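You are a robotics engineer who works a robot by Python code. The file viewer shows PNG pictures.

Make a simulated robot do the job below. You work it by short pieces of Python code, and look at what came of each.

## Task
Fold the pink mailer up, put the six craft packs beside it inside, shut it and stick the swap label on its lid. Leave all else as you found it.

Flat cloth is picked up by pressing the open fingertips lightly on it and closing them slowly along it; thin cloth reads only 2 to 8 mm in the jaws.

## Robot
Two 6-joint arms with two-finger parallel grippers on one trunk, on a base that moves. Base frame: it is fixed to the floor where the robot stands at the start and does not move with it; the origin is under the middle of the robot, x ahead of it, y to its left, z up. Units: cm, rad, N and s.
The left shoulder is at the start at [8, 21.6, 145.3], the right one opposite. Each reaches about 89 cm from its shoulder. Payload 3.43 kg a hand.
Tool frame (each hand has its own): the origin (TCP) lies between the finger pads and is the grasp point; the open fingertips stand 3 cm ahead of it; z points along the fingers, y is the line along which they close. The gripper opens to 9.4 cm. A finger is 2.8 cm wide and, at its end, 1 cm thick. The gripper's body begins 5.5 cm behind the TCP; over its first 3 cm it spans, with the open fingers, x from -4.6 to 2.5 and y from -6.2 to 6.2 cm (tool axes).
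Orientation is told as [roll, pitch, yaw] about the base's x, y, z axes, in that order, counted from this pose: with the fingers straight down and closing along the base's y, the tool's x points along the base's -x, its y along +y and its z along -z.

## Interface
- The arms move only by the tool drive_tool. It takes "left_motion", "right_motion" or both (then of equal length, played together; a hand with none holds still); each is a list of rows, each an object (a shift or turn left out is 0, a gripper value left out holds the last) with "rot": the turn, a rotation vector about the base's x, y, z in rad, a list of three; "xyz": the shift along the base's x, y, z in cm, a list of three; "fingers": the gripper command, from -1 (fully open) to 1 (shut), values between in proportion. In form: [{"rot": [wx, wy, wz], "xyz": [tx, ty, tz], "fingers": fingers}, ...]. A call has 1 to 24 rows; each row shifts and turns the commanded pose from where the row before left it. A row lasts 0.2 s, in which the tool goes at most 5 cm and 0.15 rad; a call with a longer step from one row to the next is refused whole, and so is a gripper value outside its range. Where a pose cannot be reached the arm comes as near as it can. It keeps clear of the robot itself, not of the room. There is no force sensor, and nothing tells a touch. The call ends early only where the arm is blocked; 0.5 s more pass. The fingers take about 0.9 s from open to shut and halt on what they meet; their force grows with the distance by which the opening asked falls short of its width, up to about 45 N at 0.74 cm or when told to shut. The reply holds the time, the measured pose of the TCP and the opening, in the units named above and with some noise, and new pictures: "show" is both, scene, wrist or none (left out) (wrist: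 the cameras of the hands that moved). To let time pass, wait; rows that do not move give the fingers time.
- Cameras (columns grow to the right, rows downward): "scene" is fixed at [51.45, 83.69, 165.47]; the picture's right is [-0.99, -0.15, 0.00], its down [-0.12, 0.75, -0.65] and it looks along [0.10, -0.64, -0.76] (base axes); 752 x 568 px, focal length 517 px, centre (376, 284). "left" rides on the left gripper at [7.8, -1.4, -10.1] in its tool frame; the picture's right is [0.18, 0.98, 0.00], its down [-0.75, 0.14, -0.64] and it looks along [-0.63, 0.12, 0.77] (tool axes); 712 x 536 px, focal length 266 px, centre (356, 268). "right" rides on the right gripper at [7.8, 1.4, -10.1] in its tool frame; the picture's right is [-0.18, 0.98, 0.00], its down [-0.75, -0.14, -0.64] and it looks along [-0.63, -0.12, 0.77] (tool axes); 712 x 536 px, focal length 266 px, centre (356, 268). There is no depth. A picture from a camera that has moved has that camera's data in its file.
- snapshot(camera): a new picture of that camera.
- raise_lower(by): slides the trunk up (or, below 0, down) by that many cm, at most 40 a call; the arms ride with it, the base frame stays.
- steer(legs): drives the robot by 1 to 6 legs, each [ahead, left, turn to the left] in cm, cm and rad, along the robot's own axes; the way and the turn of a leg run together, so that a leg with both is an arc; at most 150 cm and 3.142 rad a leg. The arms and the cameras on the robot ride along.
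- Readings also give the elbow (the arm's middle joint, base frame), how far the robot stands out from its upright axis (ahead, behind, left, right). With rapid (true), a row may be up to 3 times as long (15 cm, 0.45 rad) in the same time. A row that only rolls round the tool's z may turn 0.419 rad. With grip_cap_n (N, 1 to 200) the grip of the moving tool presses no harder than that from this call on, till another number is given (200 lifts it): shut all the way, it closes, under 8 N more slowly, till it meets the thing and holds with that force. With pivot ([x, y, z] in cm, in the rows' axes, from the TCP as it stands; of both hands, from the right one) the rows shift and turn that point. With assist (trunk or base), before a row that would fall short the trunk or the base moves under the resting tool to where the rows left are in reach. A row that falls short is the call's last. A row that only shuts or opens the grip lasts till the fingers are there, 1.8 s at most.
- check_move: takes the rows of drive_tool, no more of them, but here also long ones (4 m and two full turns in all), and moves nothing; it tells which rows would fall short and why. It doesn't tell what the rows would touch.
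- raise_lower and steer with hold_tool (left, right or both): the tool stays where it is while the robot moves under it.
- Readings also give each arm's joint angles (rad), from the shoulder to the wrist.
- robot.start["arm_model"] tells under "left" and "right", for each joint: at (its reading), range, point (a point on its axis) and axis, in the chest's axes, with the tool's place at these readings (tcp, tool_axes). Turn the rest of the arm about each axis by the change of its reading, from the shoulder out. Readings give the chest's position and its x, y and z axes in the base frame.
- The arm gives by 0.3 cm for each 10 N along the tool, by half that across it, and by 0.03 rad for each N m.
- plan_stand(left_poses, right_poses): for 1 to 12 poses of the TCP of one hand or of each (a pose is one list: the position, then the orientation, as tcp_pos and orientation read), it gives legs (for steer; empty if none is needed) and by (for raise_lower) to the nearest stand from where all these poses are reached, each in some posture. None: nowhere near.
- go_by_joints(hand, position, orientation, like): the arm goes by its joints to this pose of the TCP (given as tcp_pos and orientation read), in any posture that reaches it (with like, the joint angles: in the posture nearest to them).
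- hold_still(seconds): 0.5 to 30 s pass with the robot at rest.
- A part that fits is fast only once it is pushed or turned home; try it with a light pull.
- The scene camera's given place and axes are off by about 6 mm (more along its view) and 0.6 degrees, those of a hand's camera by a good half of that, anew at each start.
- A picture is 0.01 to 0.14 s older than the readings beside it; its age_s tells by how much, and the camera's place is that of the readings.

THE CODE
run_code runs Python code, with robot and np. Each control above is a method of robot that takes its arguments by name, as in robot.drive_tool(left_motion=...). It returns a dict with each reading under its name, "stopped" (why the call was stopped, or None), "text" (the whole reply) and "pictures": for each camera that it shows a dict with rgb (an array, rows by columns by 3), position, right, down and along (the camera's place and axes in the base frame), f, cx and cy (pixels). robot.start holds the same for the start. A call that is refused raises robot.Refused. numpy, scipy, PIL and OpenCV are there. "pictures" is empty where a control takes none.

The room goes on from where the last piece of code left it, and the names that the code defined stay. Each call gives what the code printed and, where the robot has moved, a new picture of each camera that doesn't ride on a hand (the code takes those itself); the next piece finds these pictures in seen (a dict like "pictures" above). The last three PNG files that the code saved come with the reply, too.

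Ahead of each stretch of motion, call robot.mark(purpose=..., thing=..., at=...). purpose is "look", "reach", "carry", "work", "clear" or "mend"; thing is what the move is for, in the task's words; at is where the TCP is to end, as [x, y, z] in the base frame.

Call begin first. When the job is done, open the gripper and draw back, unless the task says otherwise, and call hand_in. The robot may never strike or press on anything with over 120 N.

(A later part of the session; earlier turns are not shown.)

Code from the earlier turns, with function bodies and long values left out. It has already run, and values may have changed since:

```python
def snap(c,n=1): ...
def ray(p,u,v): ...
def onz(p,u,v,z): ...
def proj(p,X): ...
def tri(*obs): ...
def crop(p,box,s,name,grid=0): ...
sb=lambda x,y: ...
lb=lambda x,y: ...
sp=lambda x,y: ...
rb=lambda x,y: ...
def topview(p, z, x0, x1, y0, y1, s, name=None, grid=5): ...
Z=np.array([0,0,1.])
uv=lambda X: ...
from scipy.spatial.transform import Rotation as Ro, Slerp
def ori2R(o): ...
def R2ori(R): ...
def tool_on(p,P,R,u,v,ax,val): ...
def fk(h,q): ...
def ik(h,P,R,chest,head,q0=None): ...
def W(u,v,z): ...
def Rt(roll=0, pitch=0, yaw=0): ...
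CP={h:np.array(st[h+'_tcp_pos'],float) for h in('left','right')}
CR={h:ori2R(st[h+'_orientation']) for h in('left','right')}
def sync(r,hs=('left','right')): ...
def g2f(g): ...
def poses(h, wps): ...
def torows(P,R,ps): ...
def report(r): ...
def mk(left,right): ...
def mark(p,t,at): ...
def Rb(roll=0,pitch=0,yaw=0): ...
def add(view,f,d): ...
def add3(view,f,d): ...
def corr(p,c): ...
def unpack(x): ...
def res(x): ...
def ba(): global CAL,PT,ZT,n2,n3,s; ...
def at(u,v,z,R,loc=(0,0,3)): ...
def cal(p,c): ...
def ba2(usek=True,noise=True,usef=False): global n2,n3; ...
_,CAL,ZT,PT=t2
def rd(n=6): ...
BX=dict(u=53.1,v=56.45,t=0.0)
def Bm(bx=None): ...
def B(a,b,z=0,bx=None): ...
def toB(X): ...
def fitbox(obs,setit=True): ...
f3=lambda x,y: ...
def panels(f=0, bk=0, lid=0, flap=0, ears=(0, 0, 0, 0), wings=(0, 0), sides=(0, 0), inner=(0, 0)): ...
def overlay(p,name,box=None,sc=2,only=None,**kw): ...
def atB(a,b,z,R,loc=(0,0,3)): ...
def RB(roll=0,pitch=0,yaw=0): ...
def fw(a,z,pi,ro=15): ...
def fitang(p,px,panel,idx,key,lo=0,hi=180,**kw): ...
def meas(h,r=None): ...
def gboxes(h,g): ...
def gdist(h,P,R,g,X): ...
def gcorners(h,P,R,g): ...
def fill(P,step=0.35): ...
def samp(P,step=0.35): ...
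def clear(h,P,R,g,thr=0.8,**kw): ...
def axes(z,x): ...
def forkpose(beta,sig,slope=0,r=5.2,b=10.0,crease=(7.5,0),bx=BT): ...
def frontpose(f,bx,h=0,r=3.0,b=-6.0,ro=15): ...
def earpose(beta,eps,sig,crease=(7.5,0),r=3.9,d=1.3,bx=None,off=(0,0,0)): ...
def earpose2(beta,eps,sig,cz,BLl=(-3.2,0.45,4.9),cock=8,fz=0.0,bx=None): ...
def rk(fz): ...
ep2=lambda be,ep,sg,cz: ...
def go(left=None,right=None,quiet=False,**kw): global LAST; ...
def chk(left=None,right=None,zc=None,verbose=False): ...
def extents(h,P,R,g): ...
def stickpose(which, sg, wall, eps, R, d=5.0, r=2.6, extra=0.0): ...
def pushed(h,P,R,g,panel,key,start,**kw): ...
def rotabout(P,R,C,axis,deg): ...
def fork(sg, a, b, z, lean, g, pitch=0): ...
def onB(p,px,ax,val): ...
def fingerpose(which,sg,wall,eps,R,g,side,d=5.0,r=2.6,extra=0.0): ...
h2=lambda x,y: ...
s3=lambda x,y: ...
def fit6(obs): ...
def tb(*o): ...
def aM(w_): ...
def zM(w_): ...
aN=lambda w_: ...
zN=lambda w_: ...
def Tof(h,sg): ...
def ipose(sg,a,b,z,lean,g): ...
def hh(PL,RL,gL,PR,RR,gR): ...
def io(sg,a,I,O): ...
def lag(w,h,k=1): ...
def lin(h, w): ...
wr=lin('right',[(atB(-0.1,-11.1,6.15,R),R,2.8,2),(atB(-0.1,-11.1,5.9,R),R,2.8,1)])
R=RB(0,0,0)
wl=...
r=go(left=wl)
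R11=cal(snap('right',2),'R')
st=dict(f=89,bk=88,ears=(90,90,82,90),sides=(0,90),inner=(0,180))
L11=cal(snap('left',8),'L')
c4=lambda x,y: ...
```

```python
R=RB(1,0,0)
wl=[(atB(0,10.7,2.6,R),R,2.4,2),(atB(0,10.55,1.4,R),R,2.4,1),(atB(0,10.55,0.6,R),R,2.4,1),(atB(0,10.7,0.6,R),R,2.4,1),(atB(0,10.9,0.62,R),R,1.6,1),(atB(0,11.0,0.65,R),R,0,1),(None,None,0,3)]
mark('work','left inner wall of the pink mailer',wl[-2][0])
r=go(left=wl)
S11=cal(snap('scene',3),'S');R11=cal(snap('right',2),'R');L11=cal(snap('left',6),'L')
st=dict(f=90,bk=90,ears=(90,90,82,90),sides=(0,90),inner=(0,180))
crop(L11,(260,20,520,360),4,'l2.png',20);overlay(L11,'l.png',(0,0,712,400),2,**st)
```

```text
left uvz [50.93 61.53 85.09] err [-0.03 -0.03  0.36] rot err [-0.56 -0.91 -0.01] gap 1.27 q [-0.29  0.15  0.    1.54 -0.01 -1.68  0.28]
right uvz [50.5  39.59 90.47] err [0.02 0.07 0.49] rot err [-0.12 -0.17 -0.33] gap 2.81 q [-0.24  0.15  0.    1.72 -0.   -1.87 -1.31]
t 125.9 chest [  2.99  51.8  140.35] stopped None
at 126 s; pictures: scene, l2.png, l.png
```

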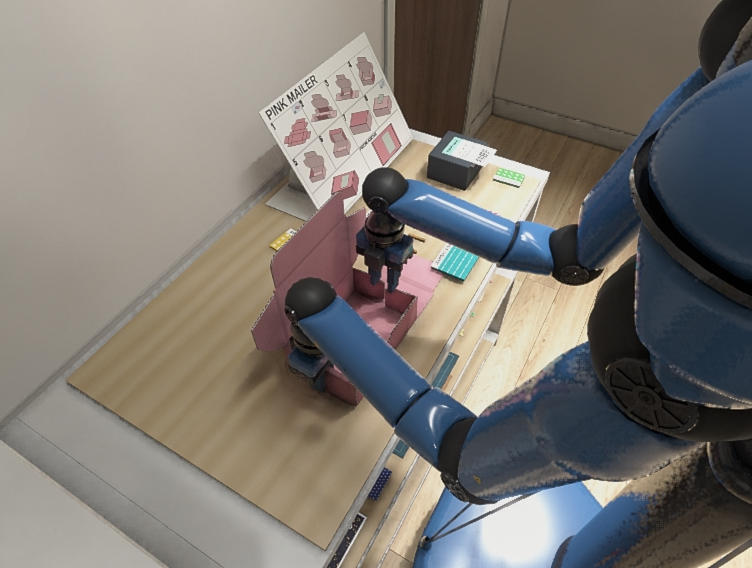

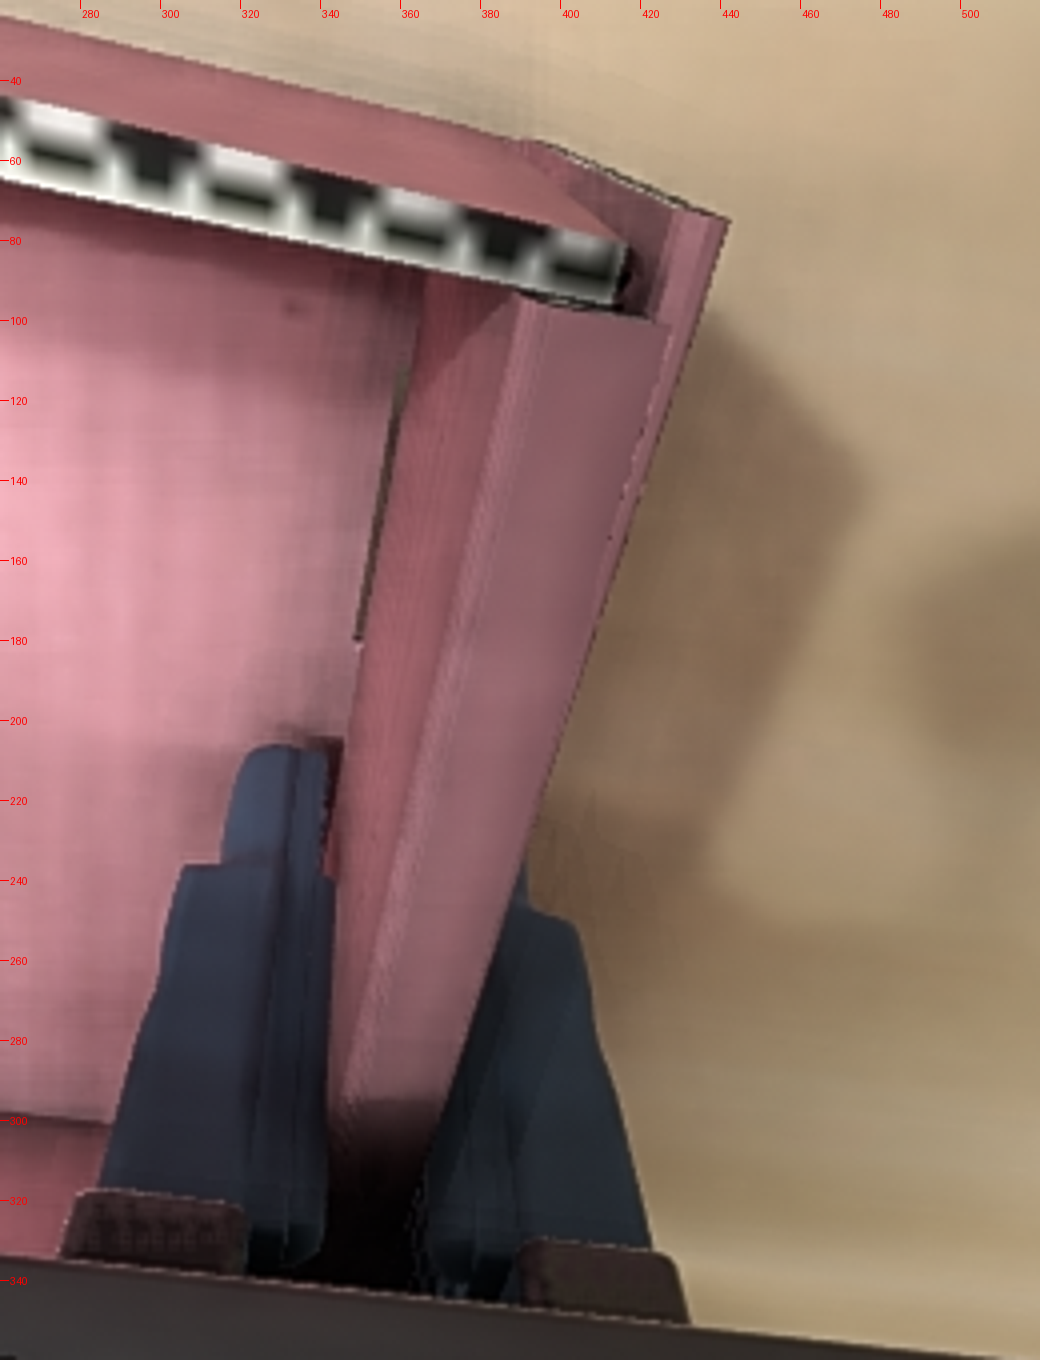

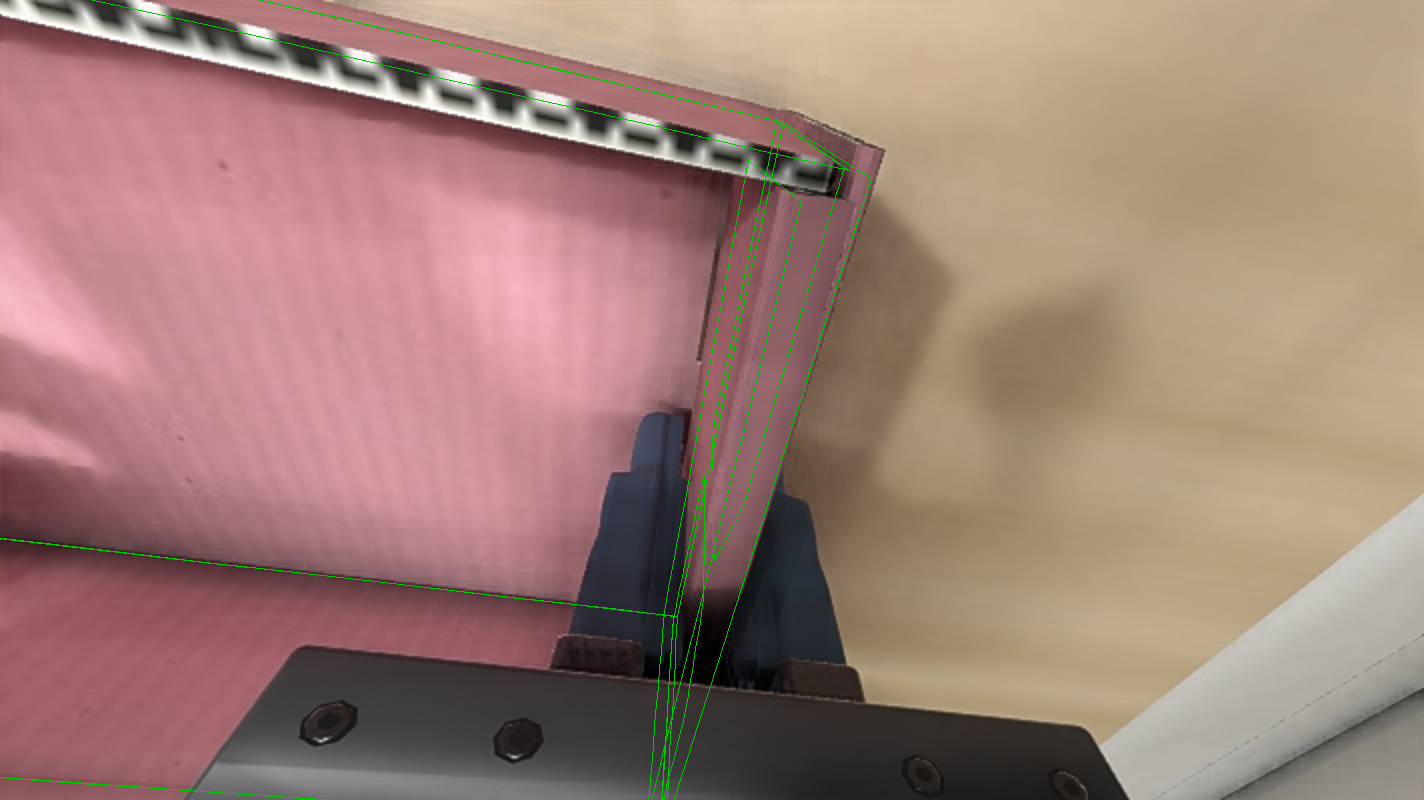

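```python
L11=cal(snap('left',12),'L')
crop(L11,(330,60,450,220),7,'l2.png',10)
for px in [(428,275),(415,350),(365,635),(355,700)]: print('foot',onB(L11,c4(*px),2,0.1).round(2))
for px in [(402,370),(354,638)]: print('slot',onB(L11,c4(*px),2,0.0).round(2))
for n,px in dict(stripIn=(520,295),stripOut=(668,323),outTop=(730,220),outTopIn=(680,205),frontTopIn=(617,303),frontTopOut=(628,245)).items():
    print(n,'z7.45',onB(L11,c4(*px),2,7.45).round(2))
print('outBot',onB(L11,c4(540,140),2,0).round(2),toB(np.array(L11['position'])))
crop(cal(snap('scene',8),'S'),(270,330,390,420),10,'s.png',10)
```

```text
foot [-6.46 10.43  0.1 ]
foot [-5.78 10.43  0.1 ]
foot [-2.6  10.43  0.1 ]
foot [-1.71 10.45  0.1 ]
slot [-5.55 10.33  0.  ]
slot [-2.5  10.31  0.  ]
stripIn z7.45 [-7.28 10.41  7.45]
stripOut z7.45 [-7.3  11.11  7.45]
outTop z7.45 [-7.72 11.24  7.45]
outTopIn z7.45 [-7.73 11.01  7.45]
frontTopIn z7.45 [-7.33 10.85  7.45]
frontTopOut z7.45 [-7.55 10.83  7.45]
outBot [-7.71 11.28  0.  ] [-7.93  9.63 13.19]
at 126 s; pictures: l2.png, s.png
```

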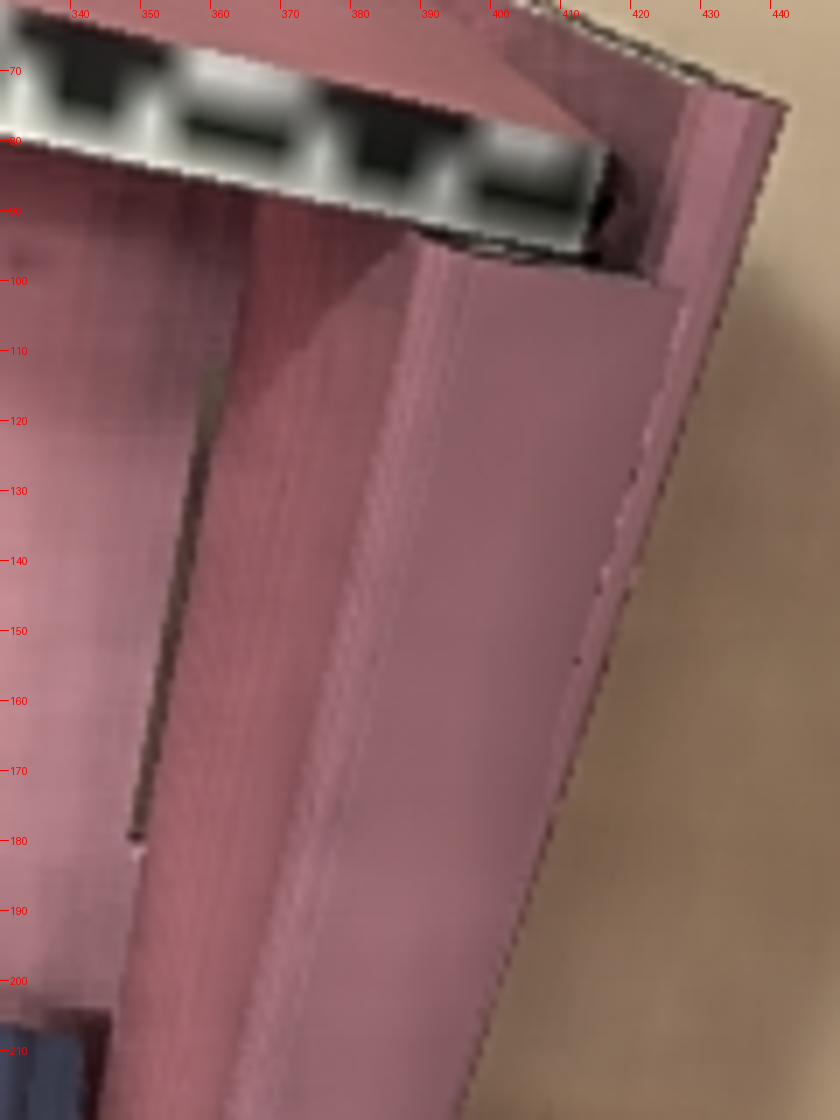

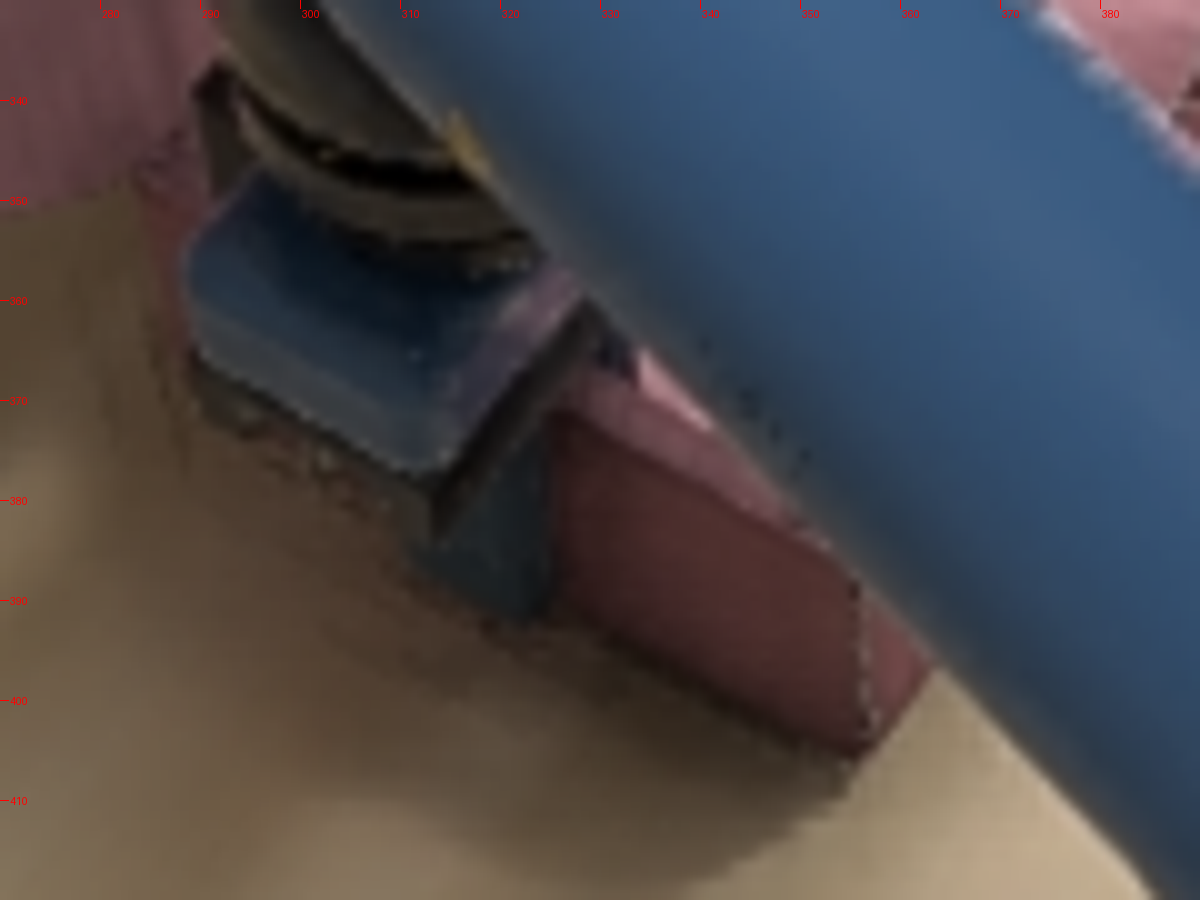

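```python
Ua=Bm()[1][:,0];Vb=Bm()[1][:,1]
R=RB(0,0,90)
up=(atB(-0.1,-11.2,9.2,R),R,2.8,2)
BXold=dict(BX);BX.update(v=50.61-0.15+5.0,u=50.77+0.05)
PL=CP['left']+5.0*Vb+0.55*Z;RL=CR['left'].copy();holdL=(PL,RL)
P2,R2=rotabout(PL,RL,B(0,11.3,0),Ua,-6.5)
wl=[(CP['left']+0.5*Z,None,0,2),(None,None,0,1),(PL,RL,0,4),(P2,R2,0,4)]
Rm=RB(10,0,50)
wr=[up,(atB(-1,-23,10,Rm),Rm,0.8,5),fork(-1,0,28.2,5.5,25,0.8)+(7,)]
for P,R_,g in poses('right',wr): print(toB(P+R_@[0,0,3]).round(1),extents('right',P,R_,g))
ok=chk(left=wl,right=wr)
```

```text
[ -0.1 -16.    7.5] low 7.7 f+10, vmax 44.4 bbox7
[ -0.1 -16.1   9.2] low 9.3 f+10, vmax 44.3 bbox7
[ -0.3 -17.4   9.4] low 9.4 f-13, vmax 42.9 bbox7
[ -0.5 -18.8   9.5] low 9.5 f-13, vmax 41.3 bbox7
[ -0.7 -20.2   9.7] low 9.6 f-13, vmax 39.6 bbox7
[ -0.8 -21.6   9.8] low 9.7 f-13, vmax 37.8 bbox7
[ -1. -23.  10.] low 9.8 f-13, vmax 36.2 body6
[ -0.9 -23.7   9.4] low 9.1 f-13, vmax 35.4 body6
[ -0.8 -24.4   8.7] low 8.4 f-13, vmax 34.6 body6
[ -0.7 -25.1   8.1] low 7.8 f-13, vmax 33.6 body6
[ -0.5 -25.8   7.5] low 7.1 f-13, vmax 32.5 body6
[ -0.4 -26.4   6.9] low 6.5 f-13, vmax 31.3 body6
[ -0.2 -27.1   6.3] low 5.9 f-13, vmax 30.1 body6
[  0.  -27.8   5.7] low 5.3 f-13, vmax 28.9 body6
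left 14 rows; max err 0.0 at 6 qmin [-0.29  0.13  0.    1.52 -0.02 -1.71  0.1 ] qmax [-0.1   0.17  0.    1.58  0.1  -1.7   0.28] maxstep 0.03
right 14 rows; max err 0.0 at 4 qmin [-0.23  0.12  0.    1.62  0.   -1.98 -1.32] qmax [ 0.31  0.17  0.    1.87  0.44 -1.88 -0.18] maxstep 0.1
every row is in reach
at 126 s; pictures: scene
```

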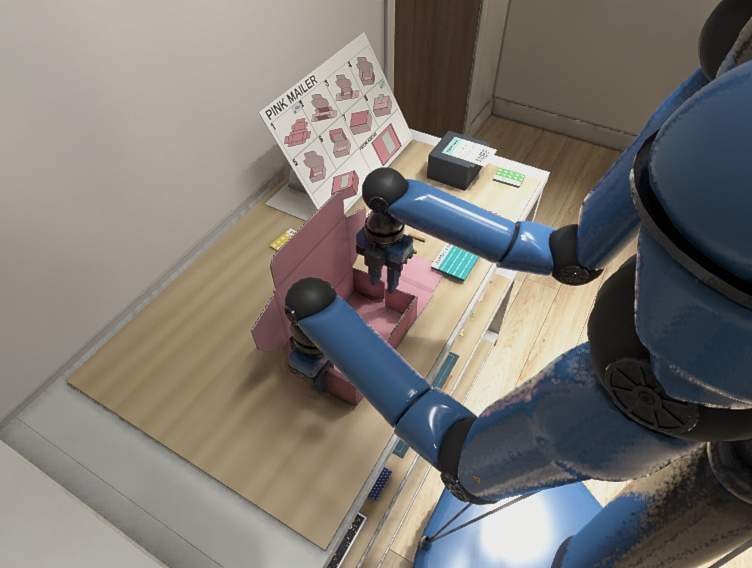

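```python
mark('reach','right side wall of the pink mailer',wr[-1][0])
go(left=wl,right=wr)
S12=cal(snap('scene',4),'S');R12=cal(snap('right',3),'R');L12=cal(snap('left',3),'L')
st=dict(f=92,bk=92,ears=(90,90,85,90),sides=(0,90),inner=(0,180))
crop(S12,(200,180,520,460),4,'s.png',20);crop(L12,(0,0,712,400),2,'l.png');crop(R12,(0,0,712,400),2,'r.png')
```

```text
left uvz [50.99 66.97 85.06] err [-0.07 -0.06 -0.22] rot err [ 0.21 -0.92  0.  ] gap 1.26 q [-0.11  0.11  0.    1.6   0.09 -1.69  0.11]
right uvz [50.14 26.28 89.59] err [-0.17 -0.07  0.12] rot err [-0.01  0.23 -0.23] gap 0.8 q [ 0.31  0.15  0.    1.64  0.44 -1.89 -0.17]
t 129.2 chest [  3.36  51.77 140.36] stopped None
at 129 s; pictures: scene, s.png, l.png, r.png
```

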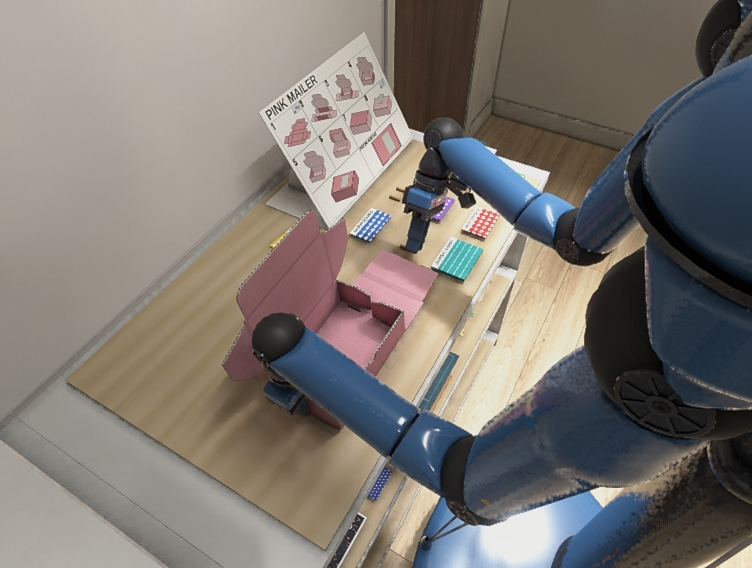

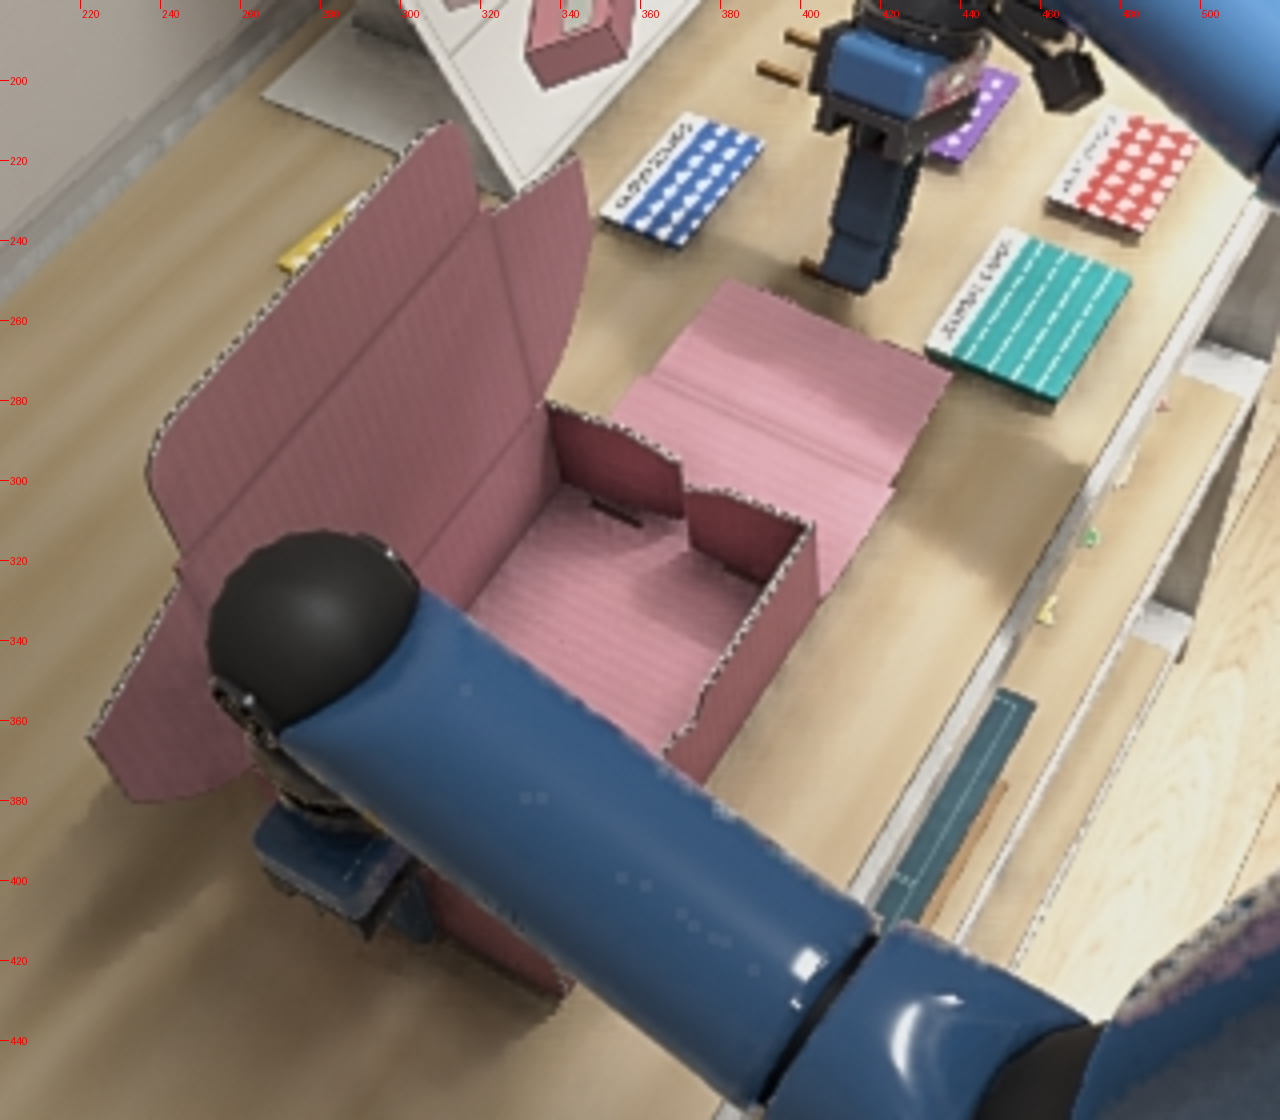

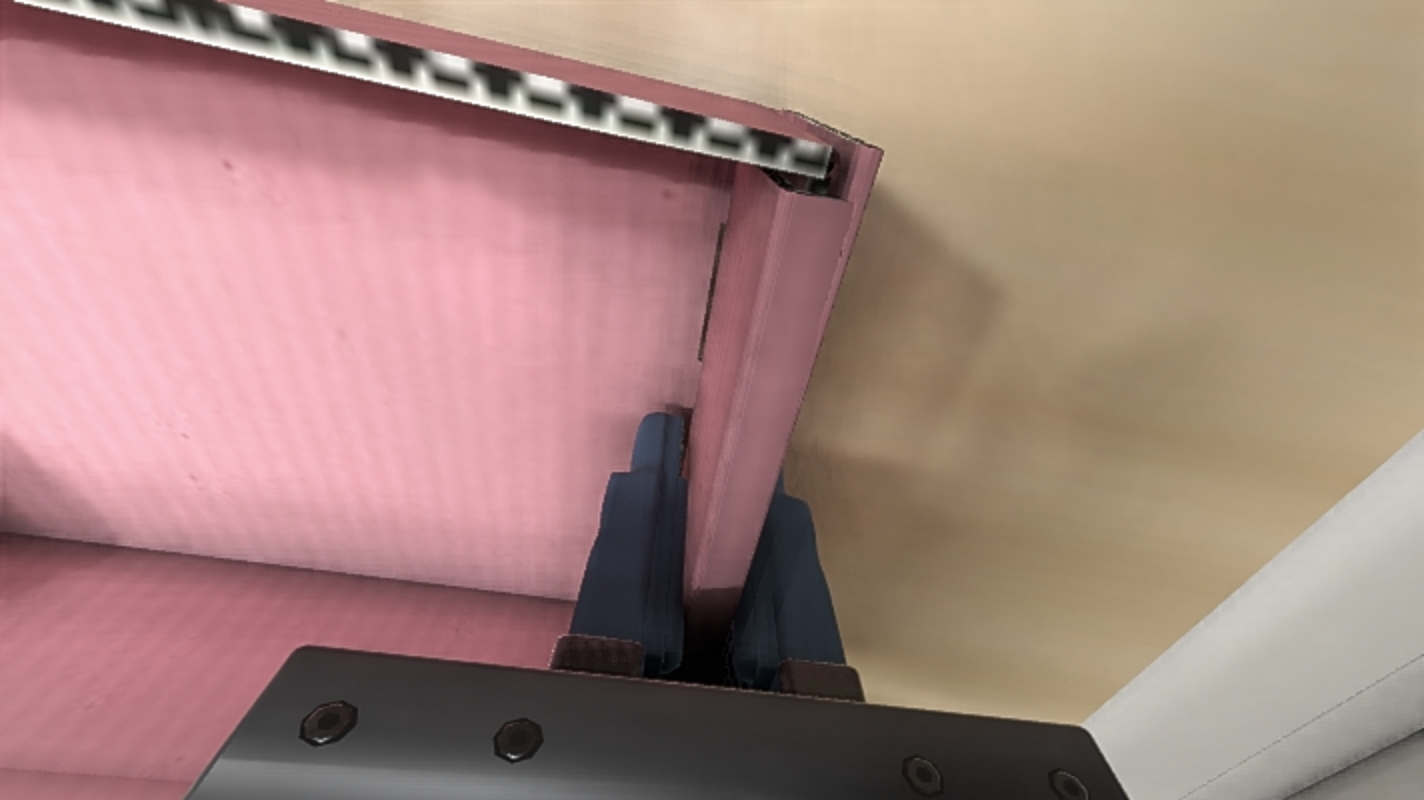

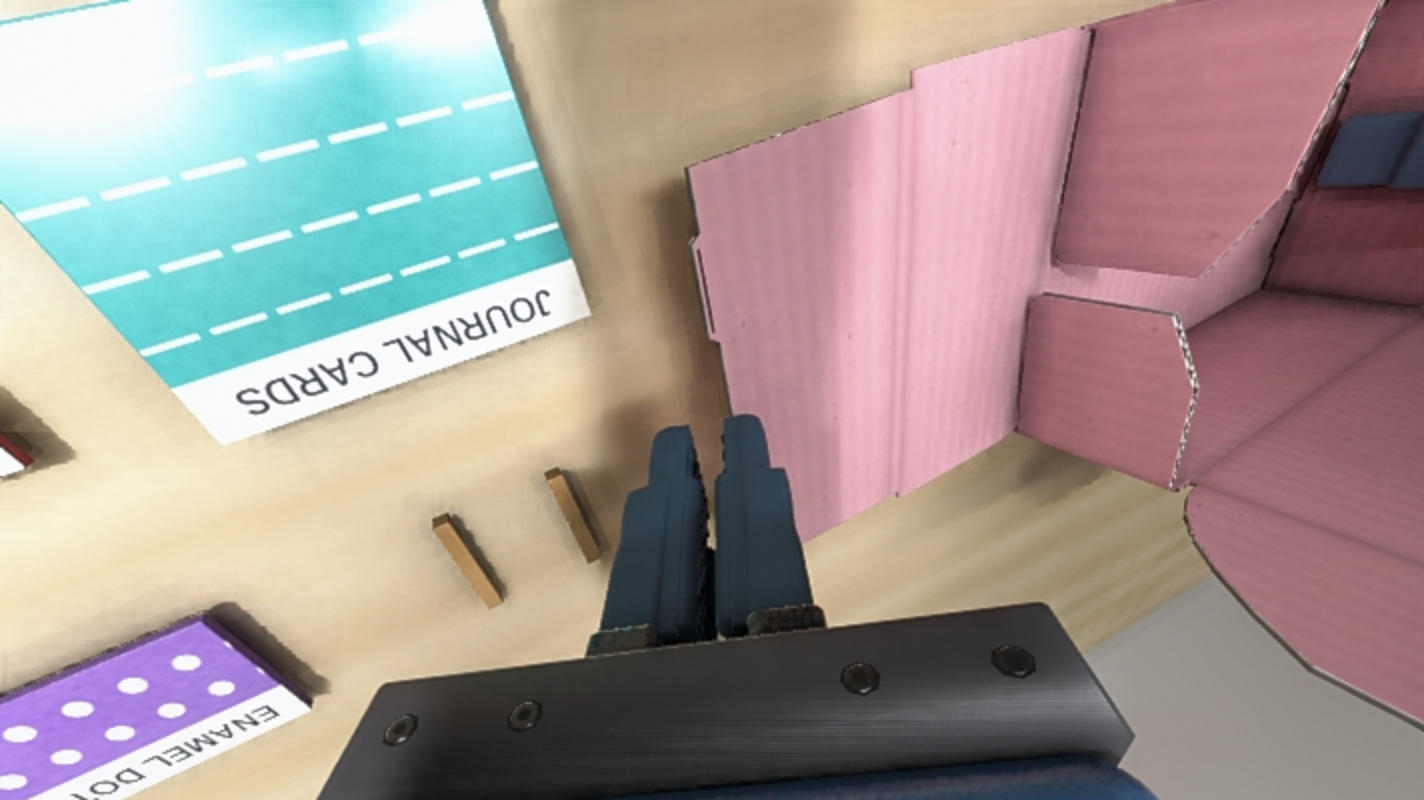

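```python
s4=lambda x,y:(200+x/4,180+y/4)
print('end front',*tb((R12,h2(689,169)),(S12,s4(952,374))))
print('strip front',*tb((R12,h2(912,71)),(S12,s4(893,489))))
print('FR',*tb((R12,h2(1090,28)),(S12,s4(820,595))))
print('bC2',*tb((R12,h2(1177,315)),(S12,s4(680,461))))
print('fC2',*tb((R12,h2(1200,276)),(S12,s4(687,487))))
print('btop',*tb((R12,h2(1175,488)),(S12,s4(550,402))))
for k in ('te_bl','te_br','te_fl','te_fr'): print(k,uv(PT[k]).round(2),(proj(R12,PT[k])*2).round())
```

```text
end front [ -6.96 -26.14   3.54] [array([-0.4, -1.1]), array([-0.2, -0.1])]
strip front [ -7.63 -18.55   2.6 ] [array([0. , 0.2]), array([0.1, 0. ])]
FR [ -7.54 -11.23   2.28] [array([0. , 0.3]), array([0.1, 0. ])]
bC2 [  0.33 -11.28   7.54] [array([-0. , -0.1]), array([-0., -0.])]
fC2 [ -0.63 -10.29   7.28] [array([-0.1, -0.7]), array([-0.2, -0.2])]
btop [  7.02 -10.24   9.04] [array([-0.2, -1.4]), array([-0.3, -0.5])]
te_bl [46.26 26.45 82.26] [590. 307.]
te_br [46.37 15.89 82.18] [212. 443.]
te_fl [38.51 26.42 82.28] [459. -74.]
te_fr [38.7  15.83 82.18] [-152.   53.]
at 129 s; pictures: none, as the robot has not moved
```

```python
def unroll(X,deg=6.0):
    C=np.array([0,11.3,0]);return C+Ro.from_rotvec([np.radians(deg),0,0]).apply(np.array(X)-C)
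R12=cal(snap('right',8),'R');S12=cal(snap('scene',8),'S')
crop(R12,(490,130,712,400),4,'r.png',20);crop(S12,(310,200,420,340),7,'s.png',10)
for n,o in dict(BR=[(R12,h2(1016,430)),(S12,s4(562,487))],btop=[(R12,h2(1175,488)),(S12,s4(550,402))],lidR=[(R12,h2(1190,487)),(S12,s4(540,402))],wing=[(R12,h2(1313,668)),(S12,s4(592,232))],bC2=[(R12,h2(1177,315)),(S12,s4(680,461))],fC2=[(R12,h2(1200,276)),(S12,s4(687,487))]).items():
    X,res=tb(*o);print(n,unroll(X).round(2),res)
```

```text
BR [  7.15 -10.74  -0.36] [array([-0.2, -1.3]), array([-0.4, -0.5])]
btop [  7.02 -11.07   6.74] [array([-0.2, -1.4]), array([-0.3, -0.5])]
lidR [  7.17 -10.59   7.08] [array([-0. , -0.2]), array([-0. , -0.1])]
wing [  7.33 -16.65  13.13] [array([-0. , -0.1]), array([-0., -0.])]
bC2 [  0.33 -11.94   5.14] [array([-0. , -0.1]), array([-0., -0.])]
fC2 [ -0.63 -10.93   4.98] [array([-0.1, -0.7]), array([-0.2, -0.2])]
at 129 s; pictures: r.png, s.png
```

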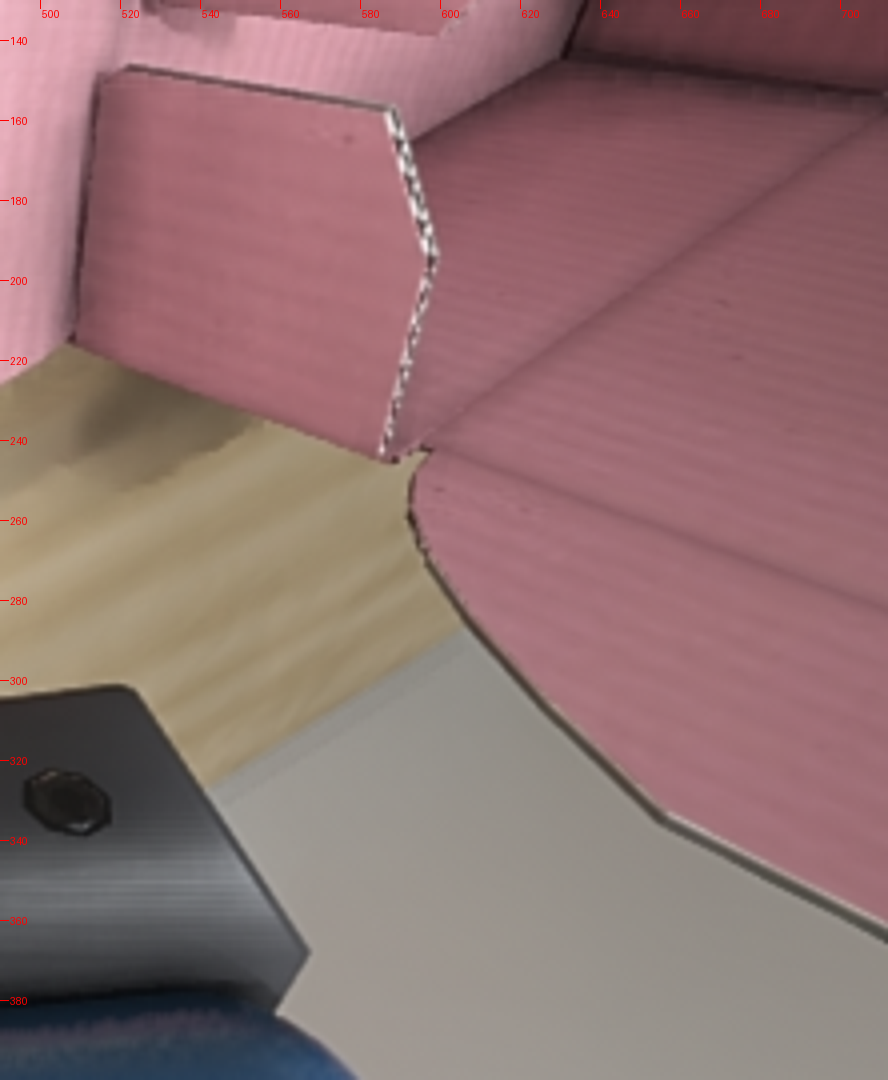

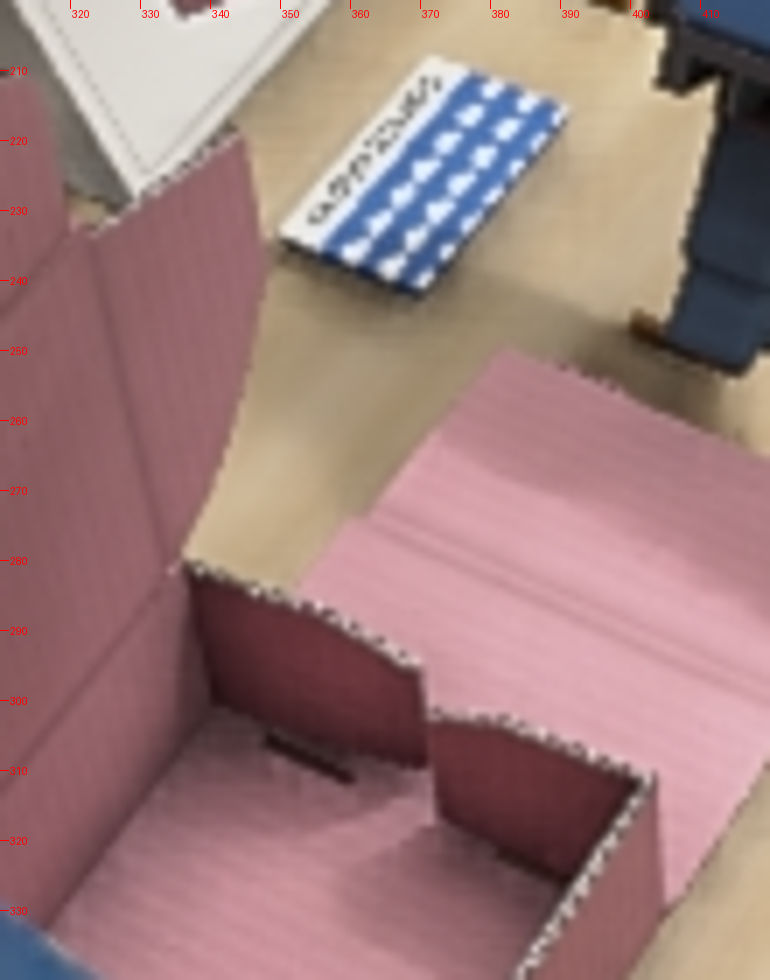

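```python
a0=-0.1
w=[fork(-1,a0,27.9,1.7,28,0.8)+(2,),ipose(-1,a0,24.4,1.9,34,0.8)+(2,)]
for (b,z,l,g,n) in [(22.3,3.9,38,0.8,1),(20.0,5.9,42,1.8,1),(17.4,7.7,45,3.4,1),(14.4,9.3,45,4.8,1),(11.6,10.0,45,5.6,2),(9.6,10.9,45,6.6,2)]:
    w.append(ipose(-1,a0,b,z,l,g)+(n,))
wr=lin('right',w)
wl=[(None,None,0,4),(holdL[0]-0.1*Z,holdL[1],0,3)]
for P,R_,g,n in wr: print(round(g,1),toB(P+R_@[0,g/2,3]).round(1),extents('right',P,R_,g),[c for c in clear('right',P,R_,g,1.0,f=90,bk=90,ears=(92,90,84,90),sides=(-5,90),inner=(0,180)) if c[:2] not in('sR','iR')])
if chk(left=wl,right=wr):
    mark('work','right side wall of the pink mailer',wr[-1][0])
    go(left=wl,right=wr)
    S13=cal(snap('scene',3),'S');R13=cal(snap('right',2),'R');L13=cal(snap('left',2),'L')
    st=dict(f=90,bk=90,ears=(94,90,88,90),sides=(80,90),inner=(35,180))
    overlay(S13,'s.png',(200,180,520,460),4,**st);overlay(L13,'l.png',(0,0,712,400),2,**st);overlay(R13,'r.png',(0,0,712,400),2,**st)
```

```text
0.8 [ -0.  -27.3   4. ] low 3.3 f-13, vmax 29.0 f+10 []
0.8 [ -0.1 -27.2   2.1] low 1.4 f-13, vmax 29.1 f+10 []
0.8 [ -0.1 -25.8   2. ] low 1.3 f-13, vmax 30.5 f+10 []
0.8 [ -0.1 -24.4   1.9] low 1.1 f-13, vmax 31.8 f+10 []
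0.8 [ -0.1 -22.3   3.9] low 3.0 f-13, vmax 33.9 f+10 []
1.8 [ -0.1 -20.    5.9] low 4.2 f-13, vmax 36.2 f+10 []
3.4 [ -0.1 -17.4   7.7] low 4.8 f-13, vmax 38.7 f+10 []
4.8 [ -0.1 -14.4   9.3] low 5.4 f-13, vmax 41.7 f+10 []
5.2 [ -0.1 -13.    9.7] low 5.5 f-13, vmax 43.1 f+10 []
5.6 [ -0.1 -11.6  10. ] low 5.6 f-13, vmax 44.5 f+10 []
6.1 [ -0.1 -10.6  10.4] low 5.7 f-13, vmax 45.5 f+10 []
6.6 [-0.1 -9.6 10.9] low 5.7 f-13, vmax 46.5 f+10 []
left 12 rows; max err 0.0 at 0 qmin [-0.17  0.12  0.    1.58 -0.02 -1.71  0.1 ] qmax [-0.1   0.13  0.    1.6   0.1  -1.7   0.16] maxstep 0.04
right 12 rows; max err 0.0 at 4 qmin [ 0.08  0.1   0.    1.45  0.46 -1.83 -0.24] qmax [ 0.33  0.15  0.    1.64  0.8  -1.73  0.07] maxstep 0.08
every row is in reach
left uvz [50.95 66.46 85.17] err [-0.1  -0.09 -0.01] rot err [-0.5  -1.02 -0.12] gap 1.27 q [-0.17  0.12  0.    1.59 -0.01 -1.7   0.15]
right uvz [50.44 41.5  91.76] err [-0.04  0.09 -0.01] rot err [-0.01  0.46 -0.17] gap 6.62 q [ 0.08  0.1   0.    1.64  0.8  -1.74  0.08]
t 132.0 chest [  3.34  51.8  140.36] stopped None
at 132 s; pictures: scene, s.png, l.png, r.png
```

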